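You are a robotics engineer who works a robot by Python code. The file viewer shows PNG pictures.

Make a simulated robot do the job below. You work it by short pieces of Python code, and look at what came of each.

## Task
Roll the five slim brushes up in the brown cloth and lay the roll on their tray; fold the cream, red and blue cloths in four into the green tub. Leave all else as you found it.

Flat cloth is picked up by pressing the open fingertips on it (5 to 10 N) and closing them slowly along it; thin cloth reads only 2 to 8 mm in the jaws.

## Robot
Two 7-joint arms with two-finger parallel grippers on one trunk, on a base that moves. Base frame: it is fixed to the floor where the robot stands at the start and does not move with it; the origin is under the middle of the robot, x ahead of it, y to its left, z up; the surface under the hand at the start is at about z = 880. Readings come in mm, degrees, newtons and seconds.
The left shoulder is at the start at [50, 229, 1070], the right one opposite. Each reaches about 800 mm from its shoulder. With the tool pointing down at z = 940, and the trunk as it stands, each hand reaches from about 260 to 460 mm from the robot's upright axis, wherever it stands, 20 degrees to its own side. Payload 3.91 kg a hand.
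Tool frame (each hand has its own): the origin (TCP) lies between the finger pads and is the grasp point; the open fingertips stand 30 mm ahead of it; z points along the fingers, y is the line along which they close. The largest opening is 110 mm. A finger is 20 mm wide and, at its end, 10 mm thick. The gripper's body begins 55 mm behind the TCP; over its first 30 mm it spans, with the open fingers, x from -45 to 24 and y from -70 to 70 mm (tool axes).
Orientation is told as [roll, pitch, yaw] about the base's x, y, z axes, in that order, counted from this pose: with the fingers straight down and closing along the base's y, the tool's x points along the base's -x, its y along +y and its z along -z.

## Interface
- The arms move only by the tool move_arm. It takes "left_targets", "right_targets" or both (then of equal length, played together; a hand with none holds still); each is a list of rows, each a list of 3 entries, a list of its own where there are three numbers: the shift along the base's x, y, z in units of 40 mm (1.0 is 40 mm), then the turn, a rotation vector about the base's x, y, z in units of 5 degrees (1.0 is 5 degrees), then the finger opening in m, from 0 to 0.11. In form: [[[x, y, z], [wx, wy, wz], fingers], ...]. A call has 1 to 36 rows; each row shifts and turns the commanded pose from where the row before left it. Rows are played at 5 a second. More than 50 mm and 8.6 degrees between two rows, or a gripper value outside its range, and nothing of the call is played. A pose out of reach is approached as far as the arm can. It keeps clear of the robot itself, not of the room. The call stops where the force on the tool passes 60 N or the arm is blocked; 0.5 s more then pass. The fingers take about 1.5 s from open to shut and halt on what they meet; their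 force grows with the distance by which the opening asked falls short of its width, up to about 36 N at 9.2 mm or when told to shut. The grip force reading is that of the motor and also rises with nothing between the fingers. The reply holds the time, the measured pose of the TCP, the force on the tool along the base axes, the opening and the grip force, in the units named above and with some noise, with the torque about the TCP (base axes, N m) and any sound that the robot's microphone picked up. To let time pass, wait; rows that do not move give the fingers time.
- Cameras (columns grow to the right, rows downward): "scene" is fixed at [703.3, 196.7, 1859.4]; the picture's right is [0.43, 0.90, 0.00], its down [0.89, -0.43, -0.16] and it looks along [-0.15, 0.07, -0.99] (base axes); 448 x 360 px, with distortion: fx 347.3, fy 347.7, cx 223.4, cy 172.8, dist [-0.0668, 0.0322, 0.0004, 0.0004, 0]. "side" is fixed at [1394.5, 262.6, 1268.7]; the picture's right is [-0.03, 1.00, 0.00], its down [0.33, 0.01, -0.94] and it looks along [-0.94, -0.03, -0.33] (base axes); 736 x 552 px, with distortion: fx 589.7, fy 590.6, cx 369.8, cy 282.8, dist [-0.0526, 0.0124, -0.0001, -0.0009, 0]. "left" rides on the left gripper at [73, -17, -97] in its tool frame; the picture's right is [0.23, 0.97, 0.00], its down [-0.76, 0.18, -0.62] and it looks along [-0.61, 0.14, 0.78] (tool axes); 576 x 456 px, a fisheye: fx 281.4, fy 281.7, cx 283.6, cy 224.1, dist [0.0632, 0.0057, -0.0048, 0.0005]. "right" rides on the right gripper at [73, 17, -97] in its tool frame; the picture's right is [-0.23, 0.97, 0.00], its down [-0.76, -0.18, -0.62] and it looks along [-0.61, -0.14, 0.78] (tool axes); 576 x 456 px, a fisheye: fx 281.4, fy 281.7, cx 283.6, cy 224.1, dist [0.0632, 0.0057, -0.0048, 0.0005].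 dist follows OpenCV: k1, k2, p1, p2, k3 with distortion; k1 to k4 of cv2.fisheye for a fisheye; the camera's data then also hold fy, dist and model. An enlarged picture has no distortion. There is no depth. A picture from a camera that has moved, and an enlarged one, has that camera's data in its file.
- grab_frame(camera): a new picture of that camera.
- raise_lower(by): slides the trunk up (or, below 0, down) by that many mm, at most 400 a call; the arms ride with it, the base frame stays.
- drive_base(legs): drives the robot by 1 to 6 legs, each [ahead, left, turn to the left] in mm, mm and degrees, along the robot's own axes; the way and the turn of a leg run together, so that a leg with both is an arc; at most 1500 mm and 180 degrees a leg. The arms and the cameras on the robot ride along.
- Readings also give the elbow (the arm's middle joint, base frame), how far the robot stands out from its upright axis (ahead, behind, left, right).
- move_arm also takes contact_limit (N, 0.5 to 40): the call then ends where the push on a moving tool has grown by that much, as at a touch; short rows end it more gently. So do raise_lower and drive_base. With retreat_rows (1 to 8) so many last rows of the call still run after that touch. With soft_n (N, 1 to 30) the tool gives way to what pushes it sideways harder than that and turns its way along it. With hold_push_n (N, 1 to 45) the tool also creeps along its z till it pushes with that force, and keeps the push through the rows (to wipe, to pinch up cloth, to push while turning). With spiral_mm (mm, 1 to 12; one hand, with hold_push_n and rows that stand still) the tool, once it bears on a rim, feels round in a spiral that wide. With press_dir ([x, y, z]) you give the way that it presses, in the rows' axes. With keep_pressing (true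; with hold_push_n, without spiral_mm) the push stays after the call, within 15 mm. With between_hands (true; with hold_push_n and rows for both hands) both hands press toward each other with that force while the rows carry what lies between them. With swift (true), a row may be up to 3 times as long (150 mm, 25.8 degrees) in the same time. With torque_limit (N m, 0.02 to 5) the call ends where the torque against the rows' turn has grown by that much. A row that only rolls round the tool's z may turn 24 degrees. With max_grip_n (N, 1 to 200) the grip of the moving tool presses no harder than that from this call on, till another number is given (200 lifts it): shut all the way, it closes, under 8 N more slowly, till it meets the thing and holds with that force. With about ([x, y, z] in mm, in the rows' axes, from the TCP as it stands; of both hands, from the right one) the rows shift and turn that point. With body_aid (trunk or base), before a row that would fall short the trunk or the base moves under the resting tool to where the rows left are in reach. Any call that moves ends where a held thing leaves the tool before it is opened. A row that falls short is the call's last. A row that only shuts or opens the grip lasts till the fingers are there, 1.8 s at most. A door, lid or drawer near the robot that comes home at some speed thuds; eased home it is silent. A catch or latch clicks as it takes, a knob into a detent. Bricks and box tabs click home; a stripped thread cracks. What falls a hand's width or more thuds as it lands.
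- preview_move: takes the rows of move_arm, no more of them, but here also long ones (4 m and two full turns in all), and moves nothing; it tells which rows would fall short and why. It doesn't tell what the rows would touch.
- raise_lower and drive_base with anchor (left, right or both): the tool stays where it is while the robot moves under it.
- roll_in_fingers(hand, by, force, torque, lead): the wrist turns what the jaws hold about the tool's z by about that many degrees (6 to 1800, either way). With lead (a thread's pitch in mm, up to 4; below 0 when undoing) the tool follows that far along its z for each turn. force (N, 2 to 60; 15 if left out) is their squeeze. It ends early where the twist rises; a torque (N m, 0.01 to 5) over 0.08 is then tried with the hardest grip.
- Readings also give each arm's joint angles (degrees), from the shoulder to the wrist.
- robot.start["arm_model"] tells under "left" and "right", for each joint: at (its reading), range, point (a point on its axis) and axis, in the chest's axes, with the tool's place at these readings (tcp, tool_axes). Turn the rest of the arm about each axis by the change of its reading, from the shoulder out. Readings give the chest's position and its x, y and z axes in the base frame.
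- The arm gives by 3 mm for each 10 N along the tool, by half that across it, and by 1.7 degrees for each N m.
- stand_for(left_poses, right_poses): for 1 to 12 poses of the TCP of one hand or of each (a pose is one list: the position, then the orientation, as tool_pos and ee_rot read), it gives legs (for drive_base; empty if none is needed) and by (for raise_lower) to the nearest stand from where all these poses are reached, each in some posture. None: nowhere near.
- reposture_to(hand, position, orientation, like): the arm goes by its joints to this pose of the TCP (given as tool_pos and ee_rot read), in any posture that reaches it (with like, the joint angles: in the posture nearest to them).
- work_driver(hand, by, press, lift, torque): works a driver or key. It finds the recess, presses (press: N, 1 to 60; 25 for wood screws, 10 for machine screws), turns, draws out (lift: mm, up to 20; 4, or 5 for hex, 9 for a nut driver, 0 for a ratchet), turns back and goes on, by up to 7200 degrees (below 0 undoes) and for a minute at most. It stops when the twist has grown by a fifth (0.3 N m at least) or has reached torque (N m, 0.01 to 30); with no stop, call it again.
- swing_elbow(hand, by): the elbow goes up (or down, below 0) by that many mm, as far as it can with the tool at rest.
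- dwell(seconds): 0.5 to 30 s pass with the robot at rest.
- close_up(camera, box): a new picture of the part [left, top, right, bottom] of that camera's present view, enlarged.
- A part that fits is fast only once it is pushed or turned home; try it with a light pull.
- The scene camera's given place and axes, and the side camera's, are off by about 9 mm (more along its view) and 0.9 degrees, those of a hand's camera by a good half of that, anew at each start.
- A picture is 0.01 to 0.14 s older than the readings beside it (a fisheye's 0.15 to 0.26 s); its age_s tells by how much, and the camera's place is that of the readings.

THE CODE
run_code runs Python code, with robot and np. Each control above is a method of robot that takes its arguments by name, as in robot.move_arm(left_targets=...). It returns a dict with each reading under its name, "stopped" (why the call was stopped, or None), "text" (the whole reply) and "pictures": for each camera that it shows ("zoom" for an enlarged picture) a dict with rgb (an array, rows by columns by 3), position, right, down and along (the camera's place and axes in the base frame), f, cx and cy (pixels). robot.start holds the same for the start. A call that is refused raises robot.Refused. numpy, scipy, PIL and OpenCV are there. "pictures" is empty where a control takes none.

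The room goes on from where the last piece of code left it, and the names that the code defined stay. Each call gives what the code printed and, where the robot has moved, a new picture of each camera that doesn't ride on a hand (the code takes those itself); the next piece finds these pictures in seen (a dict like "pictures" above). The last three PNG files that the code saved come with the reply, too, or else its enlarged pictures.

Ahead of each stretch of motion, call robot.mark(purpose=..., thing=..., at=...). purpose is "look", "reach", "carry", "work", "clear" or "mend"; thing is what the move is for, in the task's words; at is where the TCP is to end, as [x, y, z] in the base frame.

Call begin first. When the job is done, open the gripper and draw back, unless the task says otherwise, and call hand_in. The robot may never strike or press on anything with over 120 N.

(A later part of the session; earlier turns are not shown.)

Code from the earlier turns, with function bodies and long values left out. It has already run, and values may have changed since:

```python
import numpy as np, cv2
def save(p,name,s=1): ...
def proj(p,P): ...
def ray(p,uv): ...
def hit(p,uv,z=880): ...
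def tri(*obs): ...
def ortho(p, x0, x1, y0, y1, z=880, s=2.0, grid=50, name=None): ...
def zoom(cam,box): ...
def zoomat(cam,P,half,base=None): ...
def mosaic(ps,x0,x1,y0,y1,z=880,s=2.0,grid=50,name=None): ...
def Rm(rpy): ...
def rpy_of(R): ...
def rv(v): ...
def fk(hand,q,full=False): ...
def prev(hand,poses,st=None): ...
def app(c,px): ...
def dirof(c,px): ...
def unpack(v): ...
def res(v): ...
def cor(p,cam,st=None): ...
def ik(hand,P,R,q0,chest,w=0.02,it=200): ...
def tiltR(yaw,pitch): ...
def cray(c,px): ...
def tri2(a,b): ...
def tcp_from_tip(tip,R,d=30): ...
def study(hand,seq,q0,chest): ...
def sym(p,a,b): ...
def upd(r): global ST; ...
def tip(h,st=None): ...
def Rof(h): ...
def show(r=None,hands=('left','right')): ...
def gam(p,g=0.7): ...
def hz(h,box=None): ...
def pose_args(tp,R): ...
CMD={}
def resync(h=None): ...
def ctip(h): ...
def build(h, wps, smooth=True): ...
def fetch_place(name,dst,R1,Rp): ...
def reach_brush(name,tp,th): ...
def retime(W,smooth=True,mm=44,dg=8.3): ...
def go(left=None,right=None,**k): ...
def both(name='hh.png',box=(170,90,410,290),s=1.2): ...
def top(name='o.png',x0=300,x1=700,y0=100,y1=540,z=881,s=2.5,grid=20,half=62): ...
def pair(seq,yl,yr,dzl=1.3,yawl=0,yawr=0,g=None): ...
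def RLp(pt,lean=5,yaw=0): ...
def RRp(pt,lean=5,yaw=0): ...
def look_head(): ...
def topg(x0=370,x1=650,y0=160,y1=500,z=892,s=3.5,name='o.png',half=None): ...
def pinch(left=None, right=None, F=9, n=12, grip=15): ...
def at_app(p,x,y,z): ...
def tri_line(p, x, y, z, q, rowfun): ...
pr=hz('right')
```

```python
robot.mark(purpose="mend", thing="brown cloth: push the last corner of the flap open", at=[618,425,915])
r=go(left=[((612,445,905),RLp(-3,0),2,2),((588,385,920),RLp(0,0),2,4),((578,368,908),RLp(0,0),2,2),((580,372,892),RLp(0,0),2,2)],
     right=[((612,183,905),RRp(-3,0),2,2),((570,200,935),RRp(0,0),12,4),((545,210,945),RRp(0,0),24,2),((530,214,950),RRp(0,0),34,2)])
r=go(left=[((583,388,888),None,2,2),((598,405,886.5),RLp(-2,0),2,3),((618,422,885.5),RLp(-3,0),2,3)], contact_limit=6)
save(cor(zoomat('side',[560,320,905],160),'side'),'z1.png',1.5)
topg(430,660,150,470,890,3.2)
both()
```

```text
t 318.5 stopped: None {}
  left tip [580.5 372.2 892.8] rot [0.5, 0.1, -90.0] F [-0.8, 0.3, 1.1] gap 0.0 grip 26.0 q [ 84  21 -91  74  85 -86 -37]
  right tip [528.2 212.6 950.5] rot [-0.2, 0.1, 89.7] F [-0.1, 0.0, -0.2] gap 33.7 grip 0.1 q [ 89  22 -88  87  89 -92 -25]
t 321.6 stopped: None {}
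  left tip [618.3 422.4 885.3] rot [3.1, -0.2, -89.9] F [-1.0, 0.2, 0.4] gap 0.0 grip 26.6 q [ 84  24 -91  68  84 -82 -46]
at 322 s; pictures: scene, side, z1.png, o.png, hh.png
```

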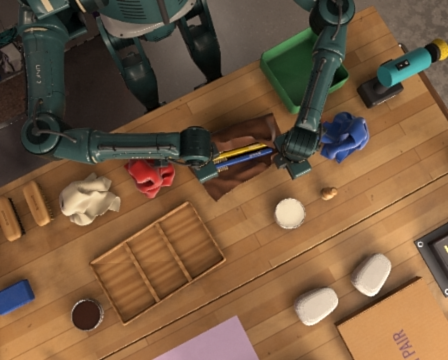

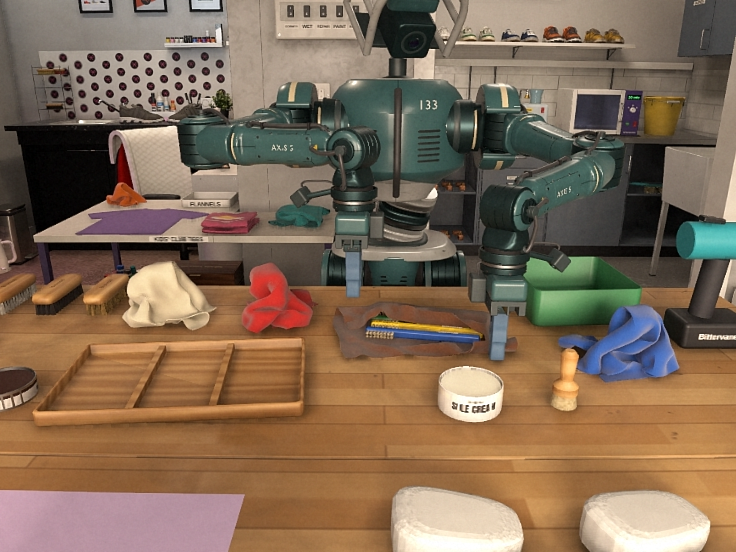

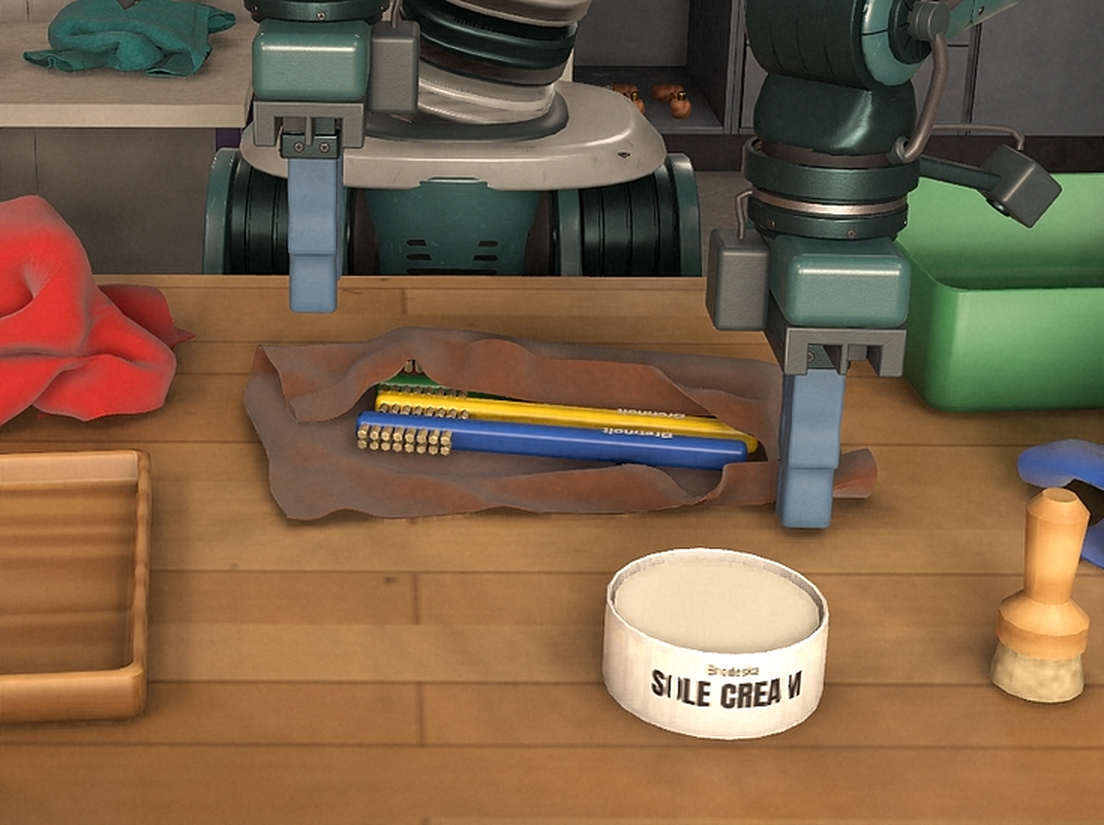

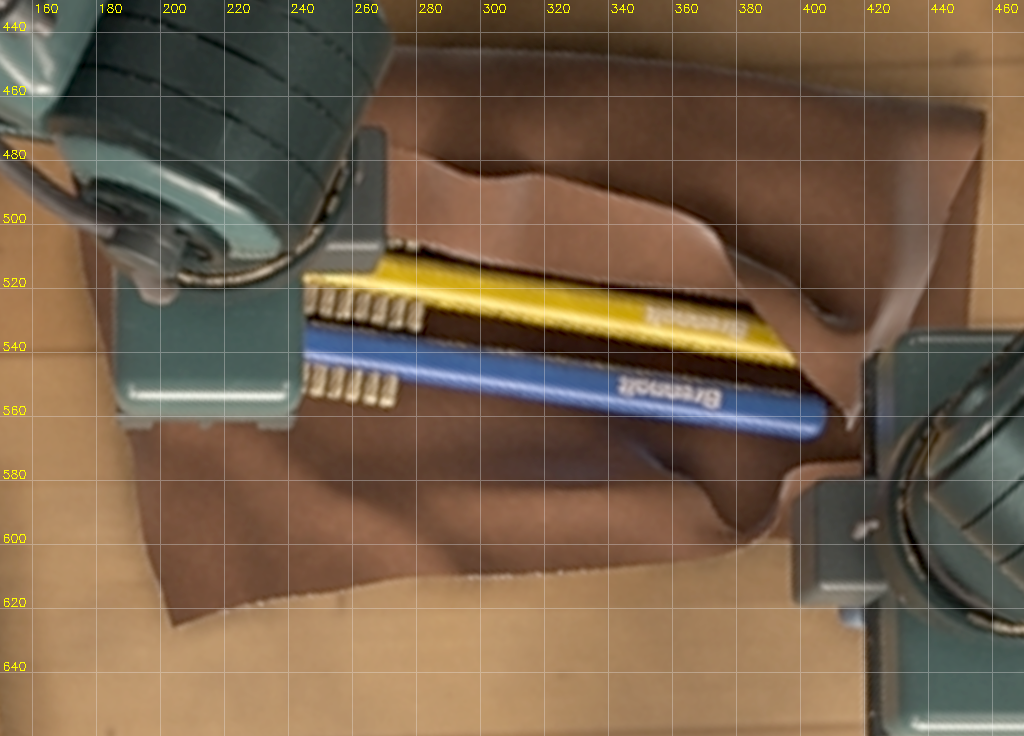

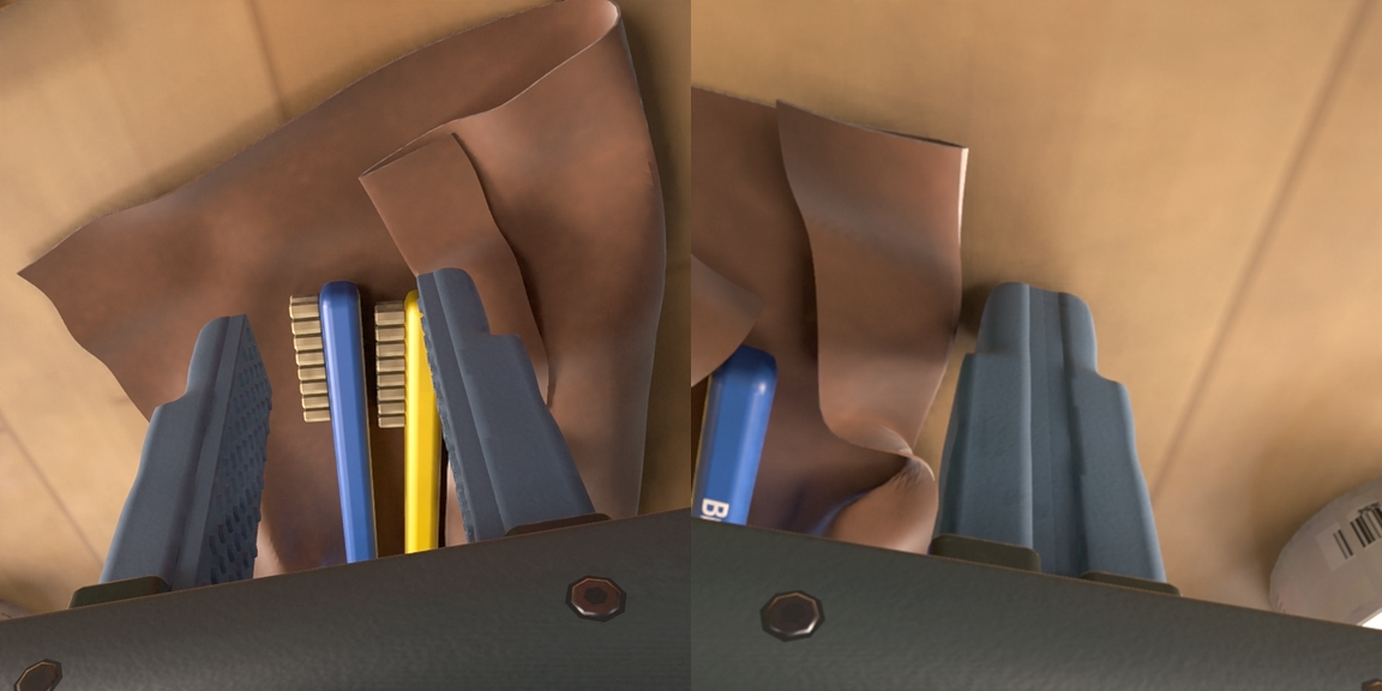

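```python
robot.mark(purpose="reach", thing="brown cloth: standing hem of the long flap", at=[513,372,938])
r=go(left=[((616,420,910),RLp(-3,0),10,2),((560,390,945),RLp(0,0),34,4),((514,372,942),RLp(0,0),44,4),((511,372,925),RLp(0,0),44,2)])
save(cor(zoomat('side',[515,360,915],80),'side'),'z1.png',1.5)
pl=hz('left'); save(pl,'z2.png',1.8)
```

```text
t 324.5 stopped: None {}
  left tip [510.9 372.1 924.7] rot [0.5, 0.1, -89.9] F [-0.9, 0.4, 0.5] gap 44.2 grip 0.0 q [ 87  28 -90  94  87 -89 -24]
at 324 s; pictures: scene, side, z1.png, z2.png
```

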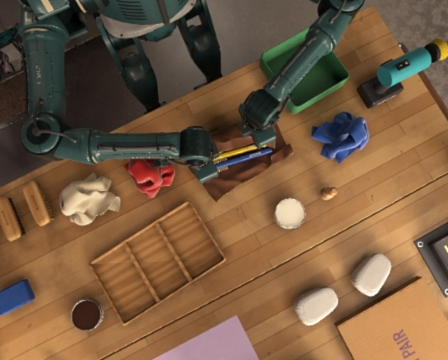

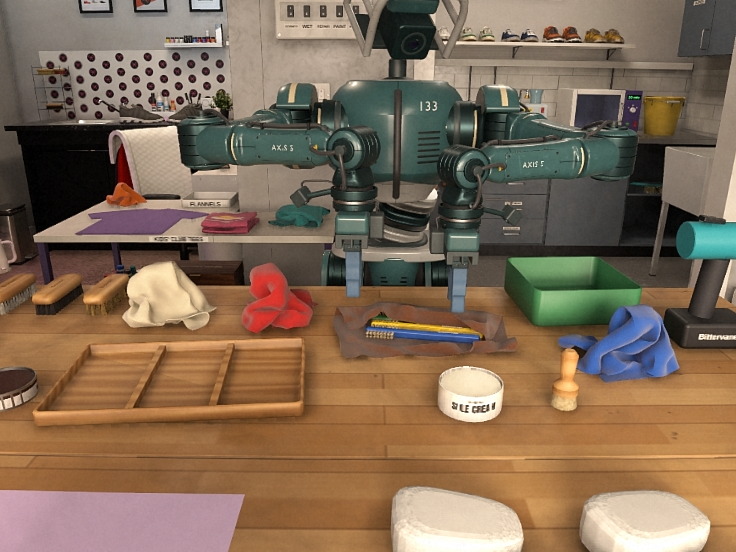

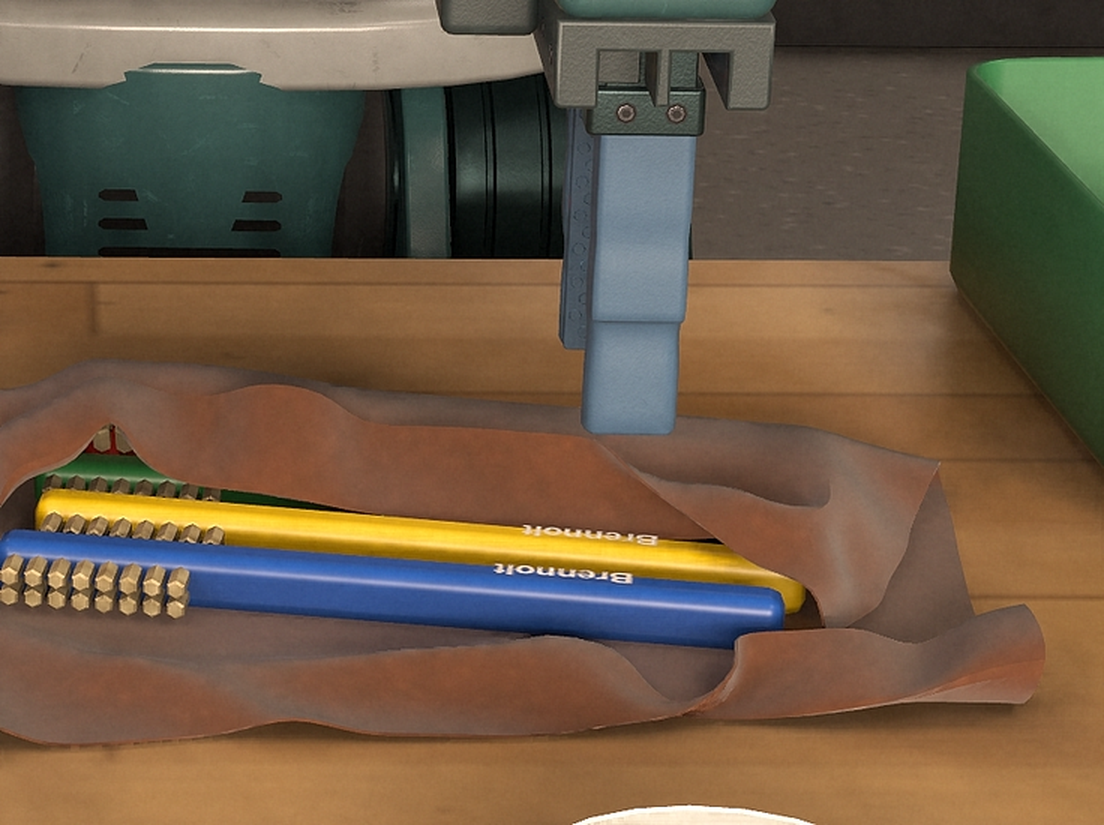

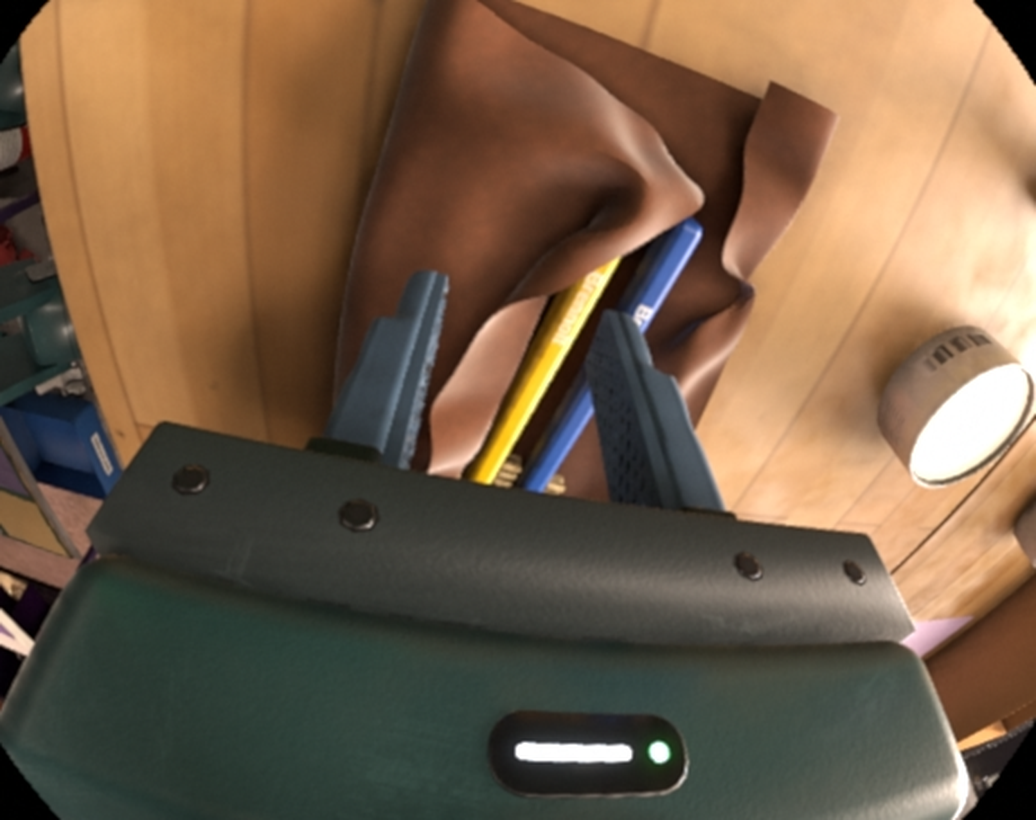

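```python
ps=cor(zoomat('side',[515,360,915],80),'side')
print(tri((ps,(597/1.5,438/1.5)),(pl,(505/1.8,308/1.8))))
print(tri((ps,(700/1.5,538/1.5)),(pl,(555/1.8,290/1.8))))
```

```text
(array([507.3, 368.5, 909.5]), [1.6, 1.6])
(array([525.7, 382.4, 896.8]), [11.1, 11.1])
at 324 s; pictures: 511_zoom.png
```

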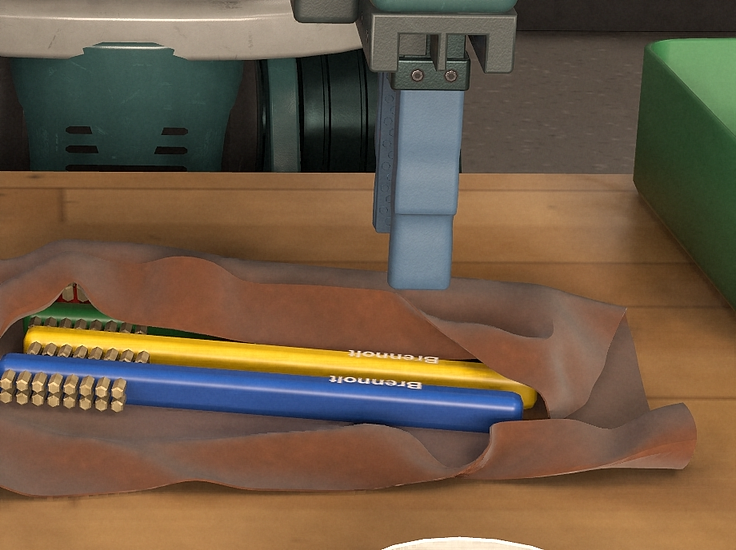

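```python
r=go(left=[((514,372,910),None,38,2),((515,372,898.5),None,38,3)], contact_limit=2.5, check=False)
z=tip('left')[2]
if r['stopped']:
    resync('left'); CMD['left'][2]=38; z=z+1.5
r=go(left=[((518,372,z),None,12,4),((520,372,z),None,0,3),(None,None,0,2)], check=False)
save(cor(zoomat('side',[515,340,915],120),'side'),'z1.png',1.5)
both()
```

```text
t 326.1 stopped: None {}
  left tip [515.2 372.2 898.1] rot [0.1, 0.4, -89.9] F [-0.8, 0.5, 0.5] gap 38.2 grip 0.1 q [ 85  28 -91  92  85 -87 -25]
t 343.2 stopped: None {}
  left tip [520.4 372.3 898. ] rot [0.5, 0.2, -89.9] F [-1.0, 0.5, 0.1] gap 1.9 grip 29.3 q [ 85  27 -91  92  85 -86 -26]
at 343 s; pictures: scene, side, z1.png, hh.png
```

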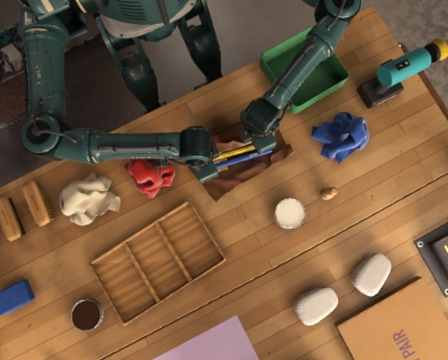

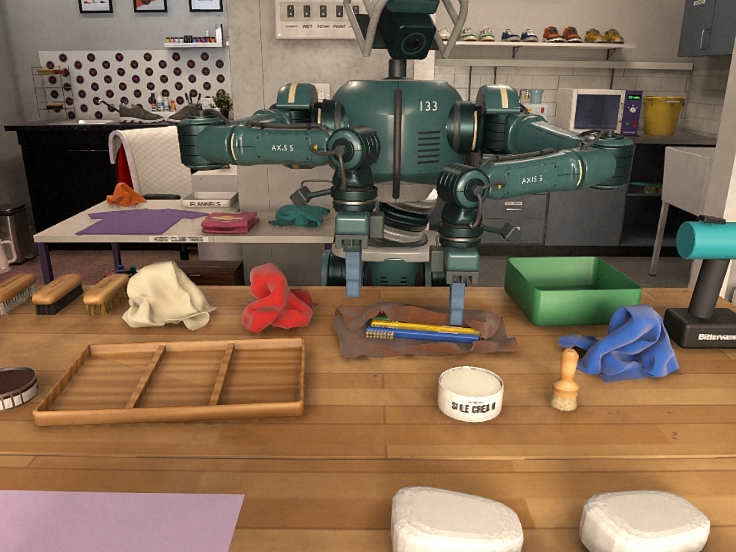

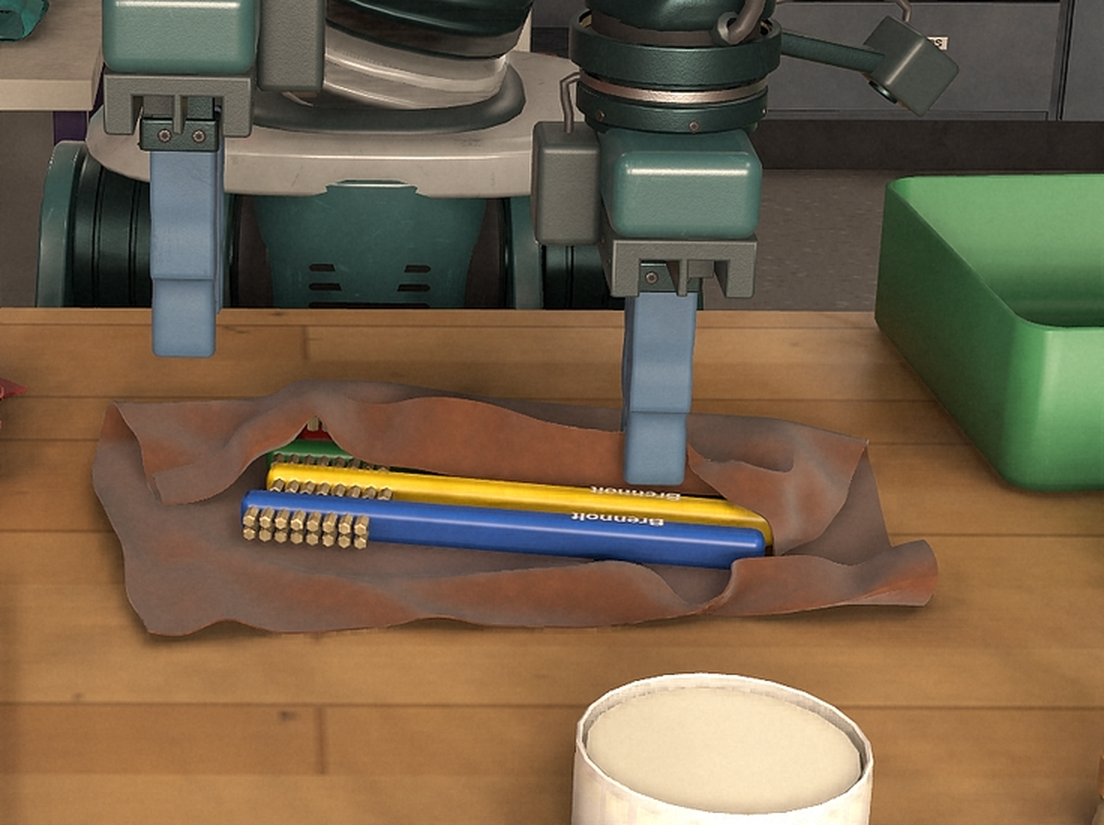

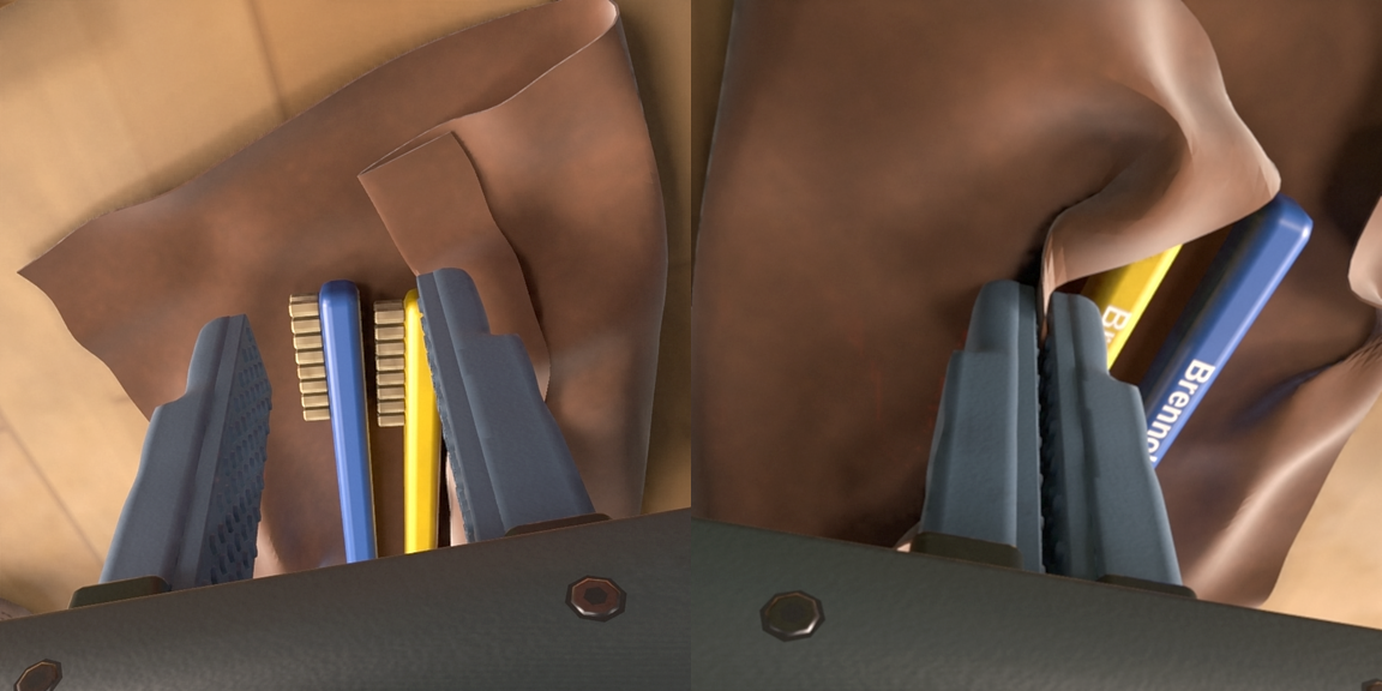

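```python
robot.mark(purpose="work", thing="brown cloth: raise the long flap", at=[468,374,1010])
r=go(left=[((512,373,935),None,0,4),((490,375,966),None,0,4),((466,378,982),None,0,3)],
     right=[((528,214,955),None,40,4),((505,216,975),None,44,4),((485,218,990),None,44,3)])
save(cor(zoomat('side',[490,310,930],150),'side'),'z1.png',1.5)
topg(400,660,150,470,890,3.2)
both()
```

```text
t 345.9 stopped: None {}
  left tip [466.2 378.7 982.2] rot [0.2, 0.4, -89.9] F [-0.6, 0.3, -0.2] gap 1.9 grip 29.7 q [ 92  32 -86 105  92 -95 -17]
  right tip [484.  216.7 990.9] rot [-0.2, 0.1, 89.8] F [0.2, 0.0, -0.2] gap 42.7 grip 0.1 q [ 92  25 -85  98  92 -96 -17]
at 346 s; pictures: scene, side, z1.png, o.png, hh.png
```

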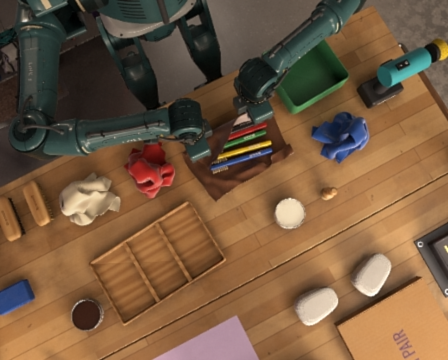

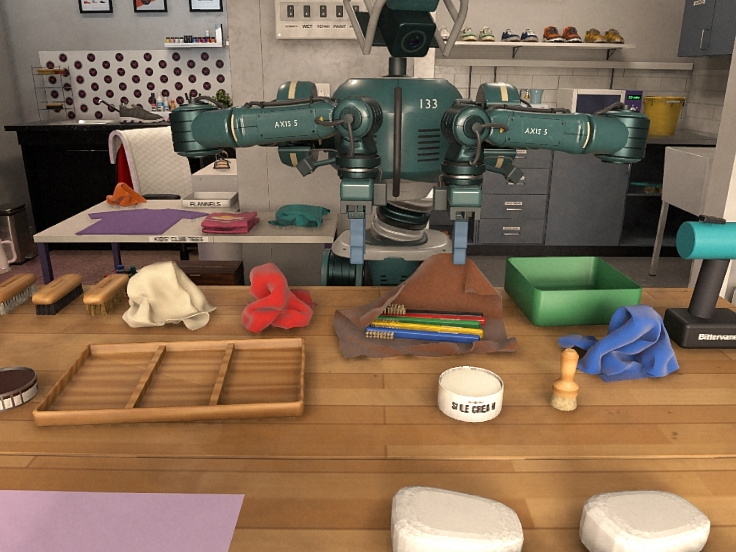

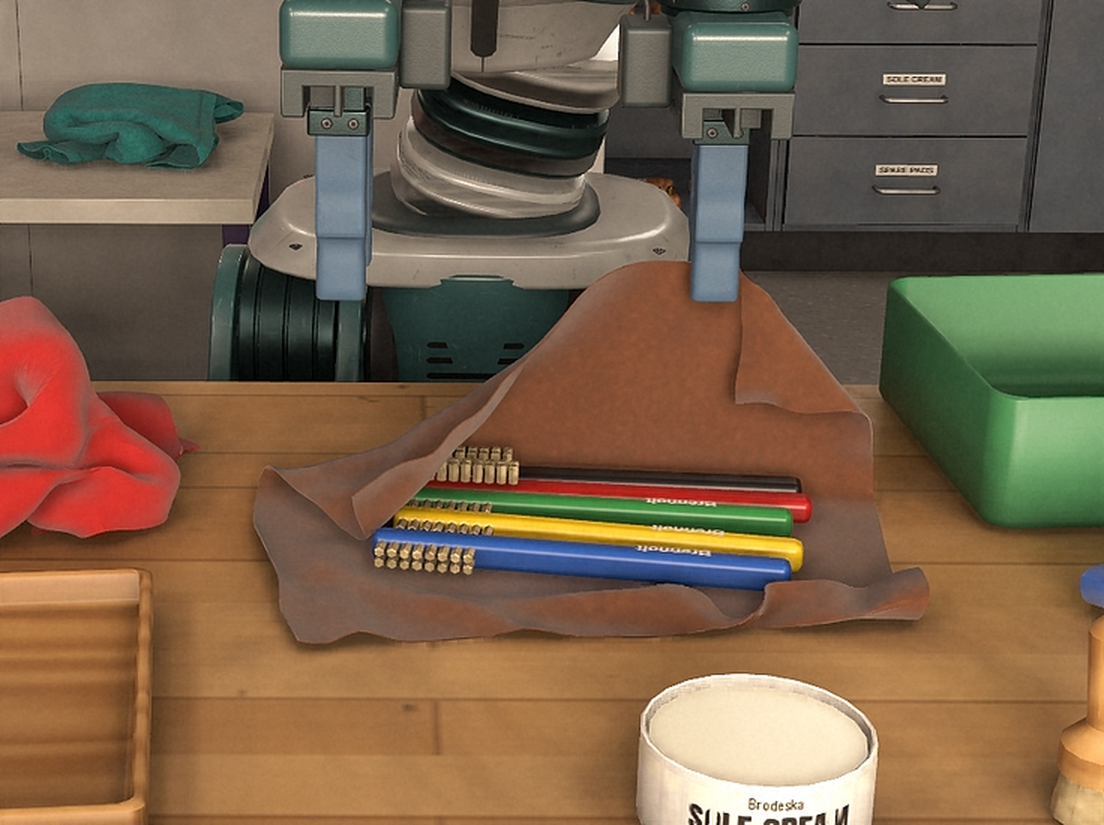

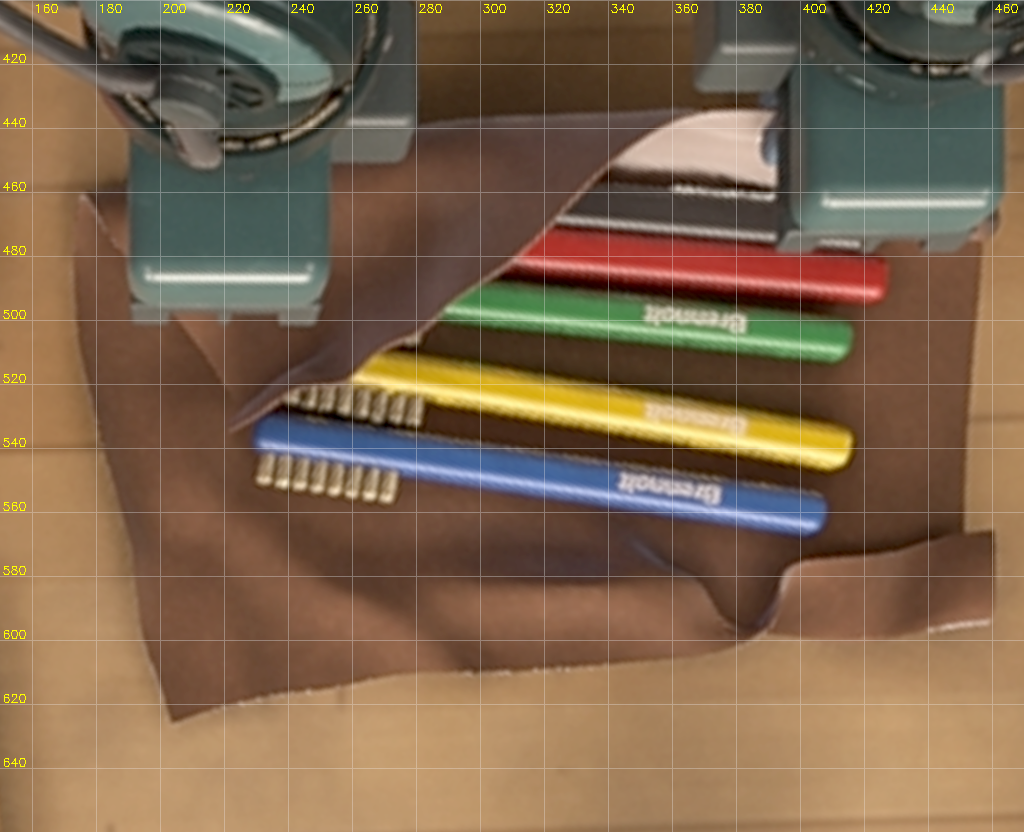

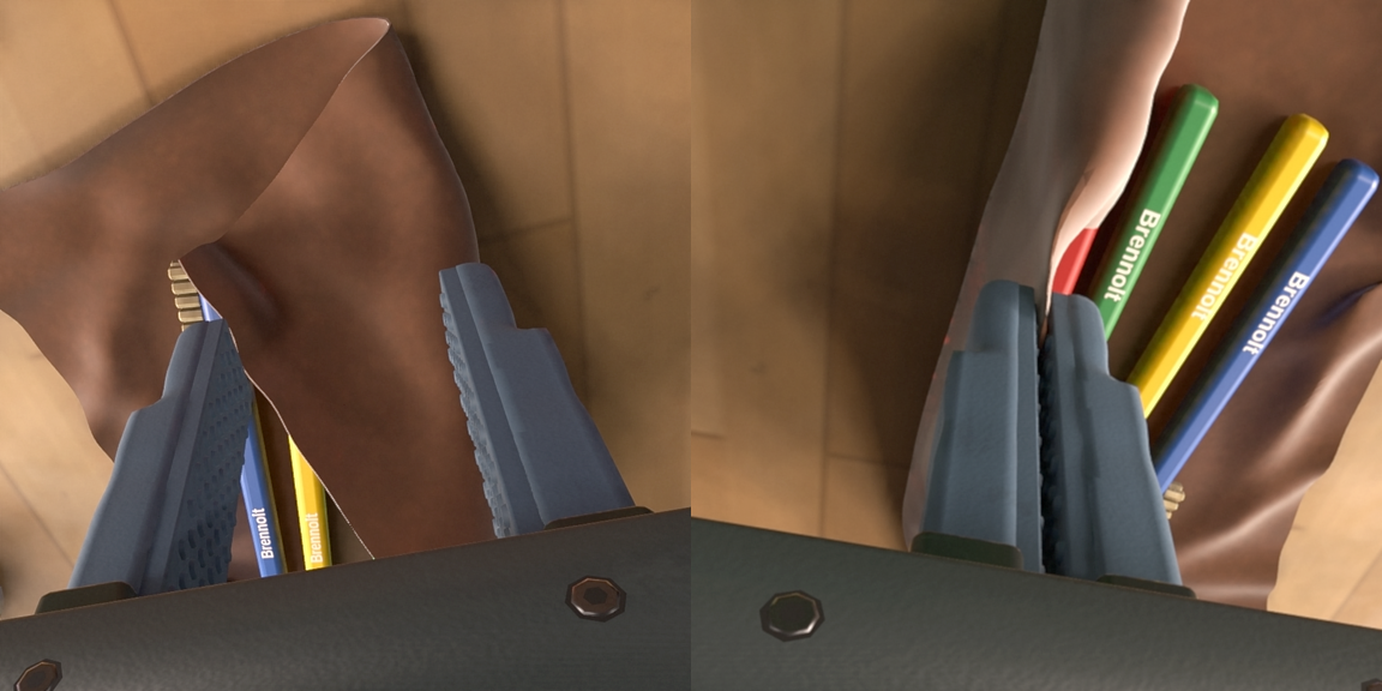

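```python
ps=cor(zoomat('side',[510,255,915],60),'side'); pt=cor(zoomat('scene',[510,255,915],60),'scene'); pr=hz('right')
save(ps,'z1.png',1.5); save(pt,'z2.png',2); save(pr,'z3.png',1.8)
print(ps['rgb'].shape,pt['rgb'].shape)
```

```text
(550, 736, 3) (358, 448, 3)
at 346 s; pictures: z1.png, z2.png, z3.png
```

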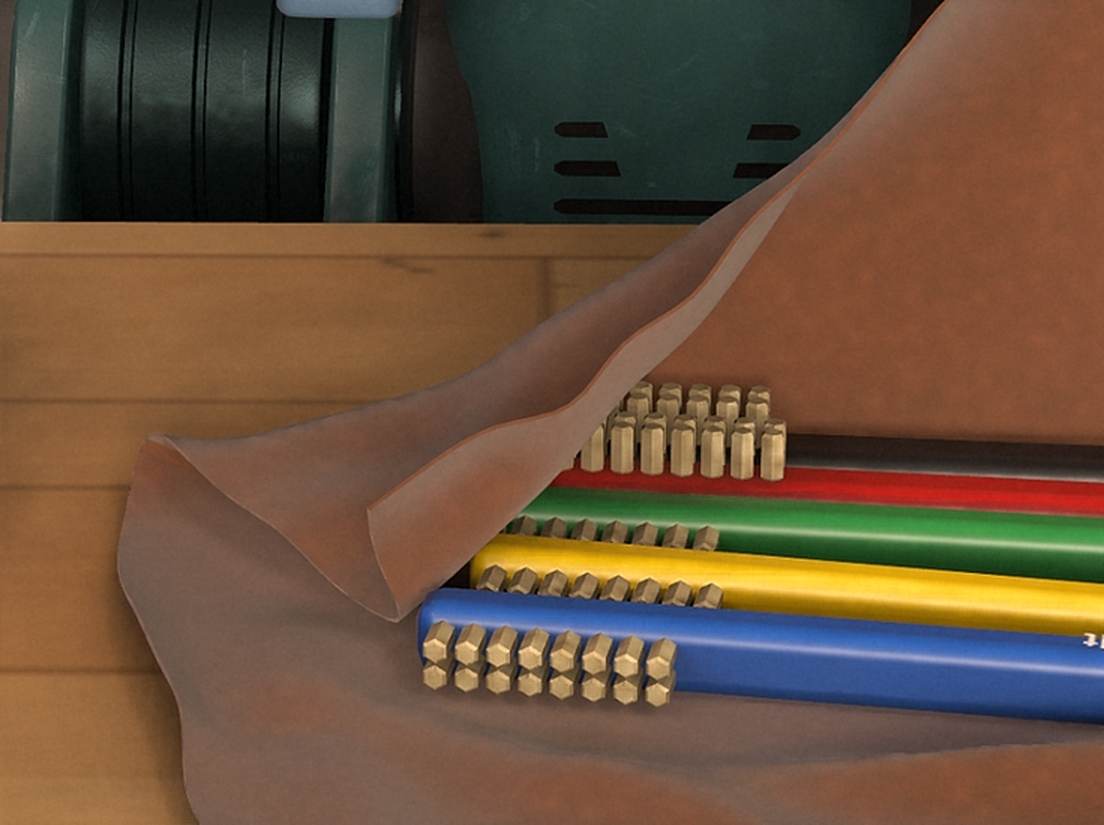

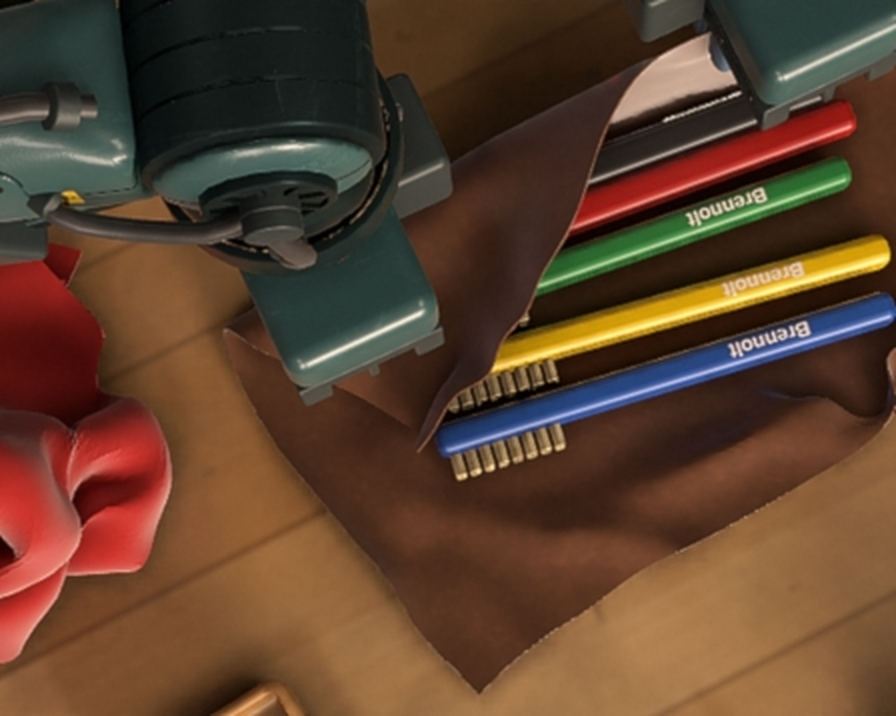

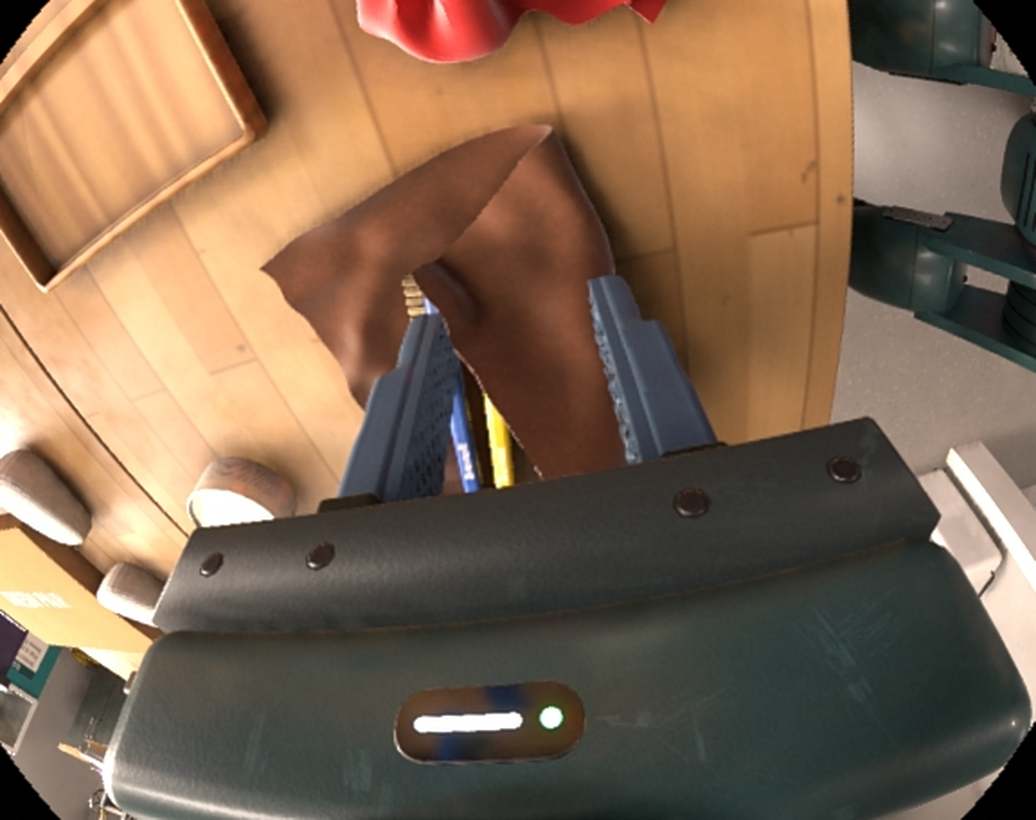

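```python
for a,b in [((370,510),(418,453)),((470,438),(450,392)),((570,405),(490,372)),((690,298),(530,305)),((398,620),(412,428))]:
    print(tri((ps,np.array(a)/1.5),(pt,np.array(b)/2)))
print(tri((ps,np.array((370,510))/1.5),(pr,np.array((411,273))/1.8)))
```

```text
(array([539.1, 221.2, 910.9]), [0.0, 0.0])
(array([525.3, 239.4, 919. ]), [1.5, 1.5])
(array([526. , 256. , 925.8]), [0.8, 0.8])
(array([513. , 277.4, 941.1]), [1.7, 1.7])
(array([524.9, 224.7, 884. ]), [0.8, 0.8])
(array([535.5, 222.6, 910. ]), [1.6, 1.6])
at 346 s; pictures: none, as the robot has not moved
```

```python
robot.mark(purpose="reach", thing="brown cloth: standing hem at the right corner", at=[527,237,931])
r=go(right=[((520,232,950),RRp(0,0),38,4),((528,237,918),RRp(0,0),38,3)])
r=go(right=[((528,237,901),None,38,3)], contact_limit=2.5, check=False)
both()
r=go(right=[(None,None,0,1)], check=False)
save(cor(zoomat('side',[500,300,920],130),'side'),'z1.png',1.5)
pr=hz('right'); save(pr,'z3.png',1.5)
```

```text
t 348.2 stopped: None {}
  right tip [526.7 235.9 918. ] rot [0.1, 0.2, 89.8] F [0.2, 0.3, -0.4] gap 38.2 grip 0.1 q [ 86  19 -90  85  86 -88 -24]
t 349.3 stopped: None {}
  right tip [526.7 236.3 901.7] rot [0.1, 0.1, 89.8] F [0.1, -0.3, -0.6] gap 38.2 grip 0.1 q [ 84  18 -91  84  85 -87 -24]
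t 350.2 stopped: None {}
  right tip [526.7 236.4 901.7] rot [0.1, 0.1, 89.8] F [0.0, -0.1, -0.4] gap 1.7 grip 36.4 q [ 84  18 -91  84  85 -87 -24]
at 350 s; pictures: scene, side, hh.png, z1.png, z3.png
```

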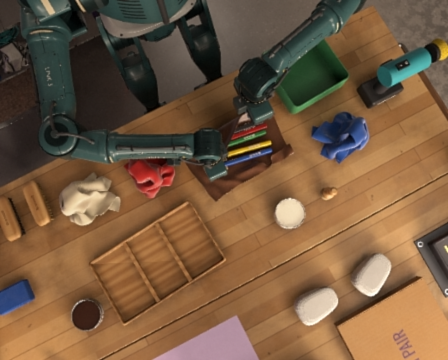

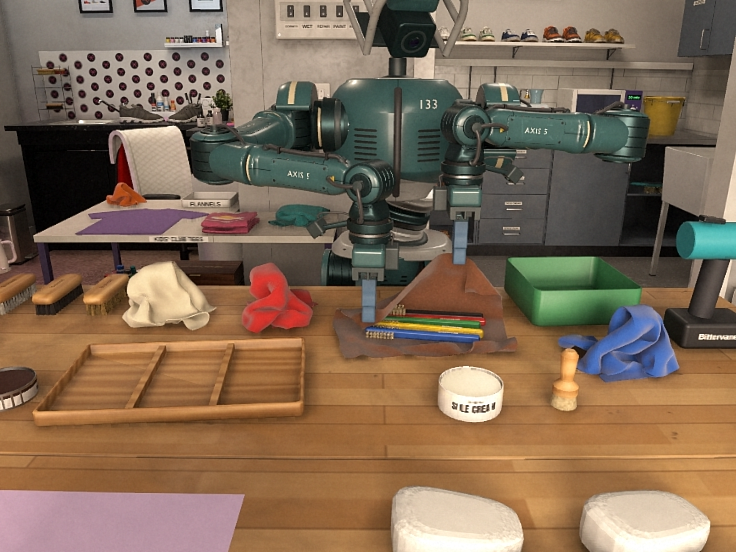

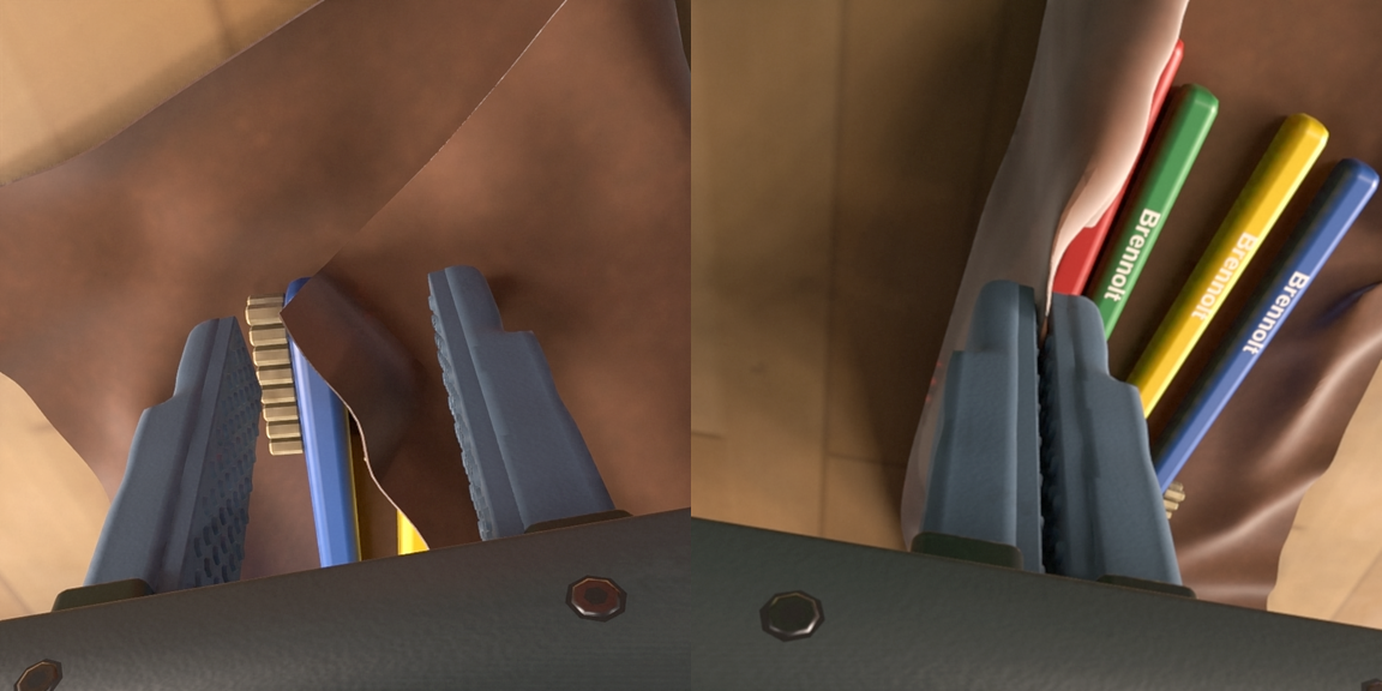

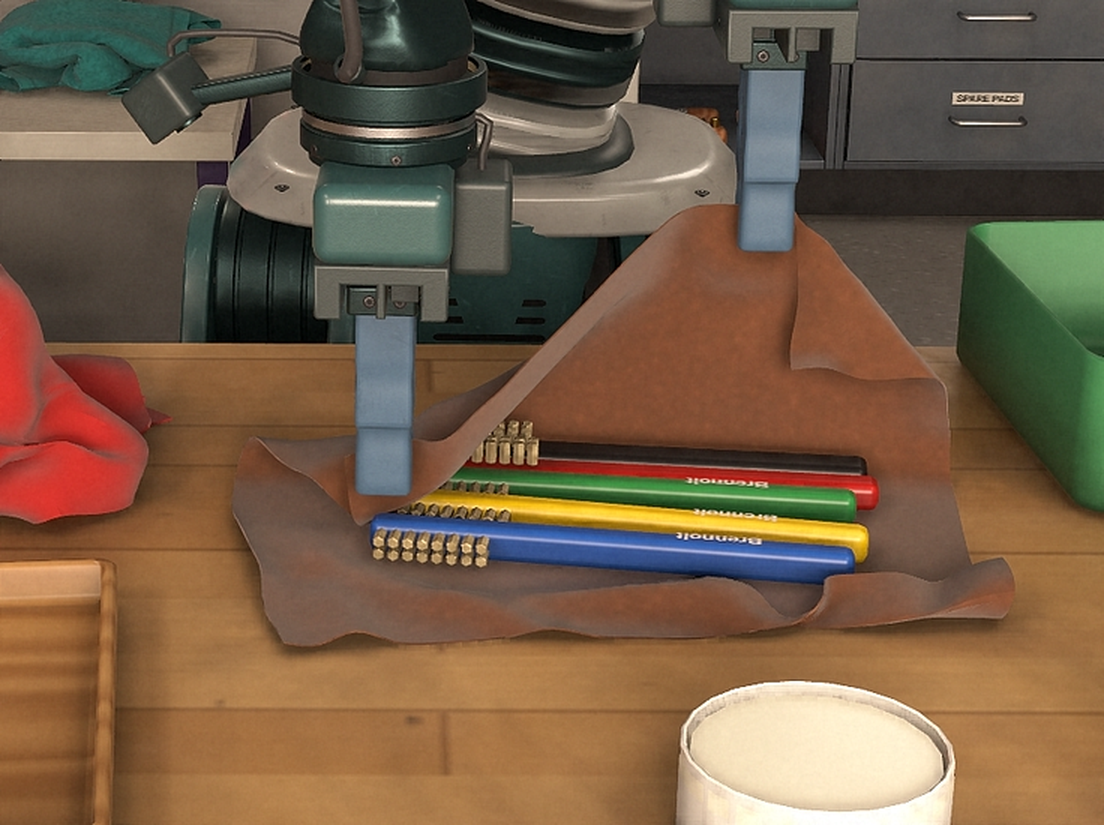

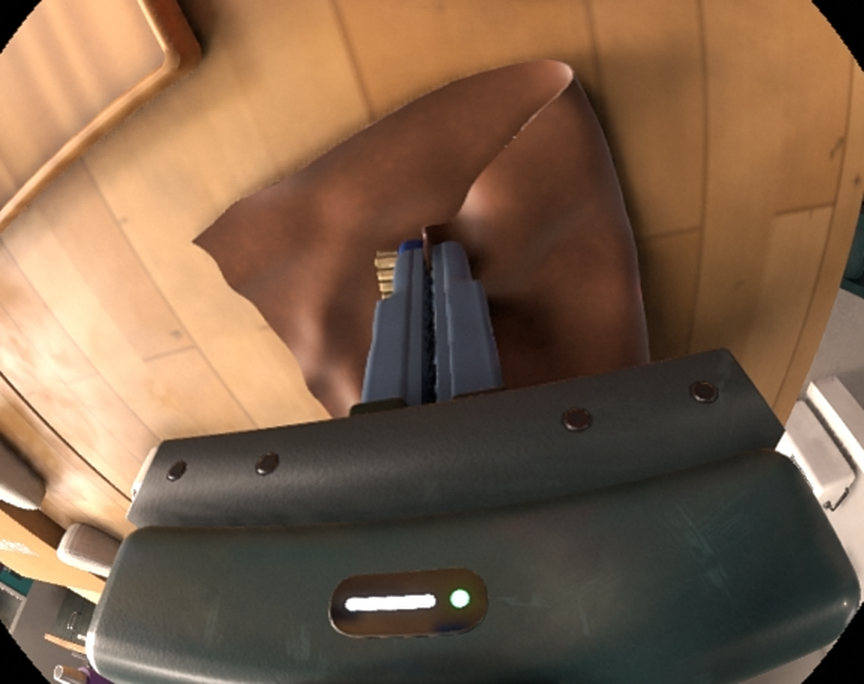

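```python
robot.mark(purpose="work", thing="brown cloth: raise the edge to roll the brushes together", at=[440,290,1040])
resync(); CMD['left'][2]=0; CMD['right'][2]=0
r=go(left=[((463,378,983),RLp(0,0),0,4),((452,376,986),RLp(0,0),0,4),((440,375,1010),RLp(-5,0),0,6)],
     right=[((505,222,945),RRp(0,0),0,4),((455,205,984),RRp(0,0),0,4),((438,203,1012),RRp(-5,0),0,6)])
save(cor(zoomat('side',[500,310,940],160),'side'),'z1.png',1.5)
topg(400,660,150,470,890,3.2)
```

```text
t 353.5 stopped: None {}
  left tip [ 440.3  374.6 1010. ] rot [4.7, -0.3, -89.9] F [-0.7, 0.4, 0.0] gap 1.9 grip 29.5 q [ 96  34 -85 114  93 -95 -10]
  right tip [ 438.4  202.1 1011.6] rot [-4.9, -0.1, 90.0] F [0.3, -0.1, -0.6] gap 1.7 grip 36.4 q [ 95  31 -84 113  93 -96  -8]
at 354 s; pictures: scene, side, z1.png, o.png
```

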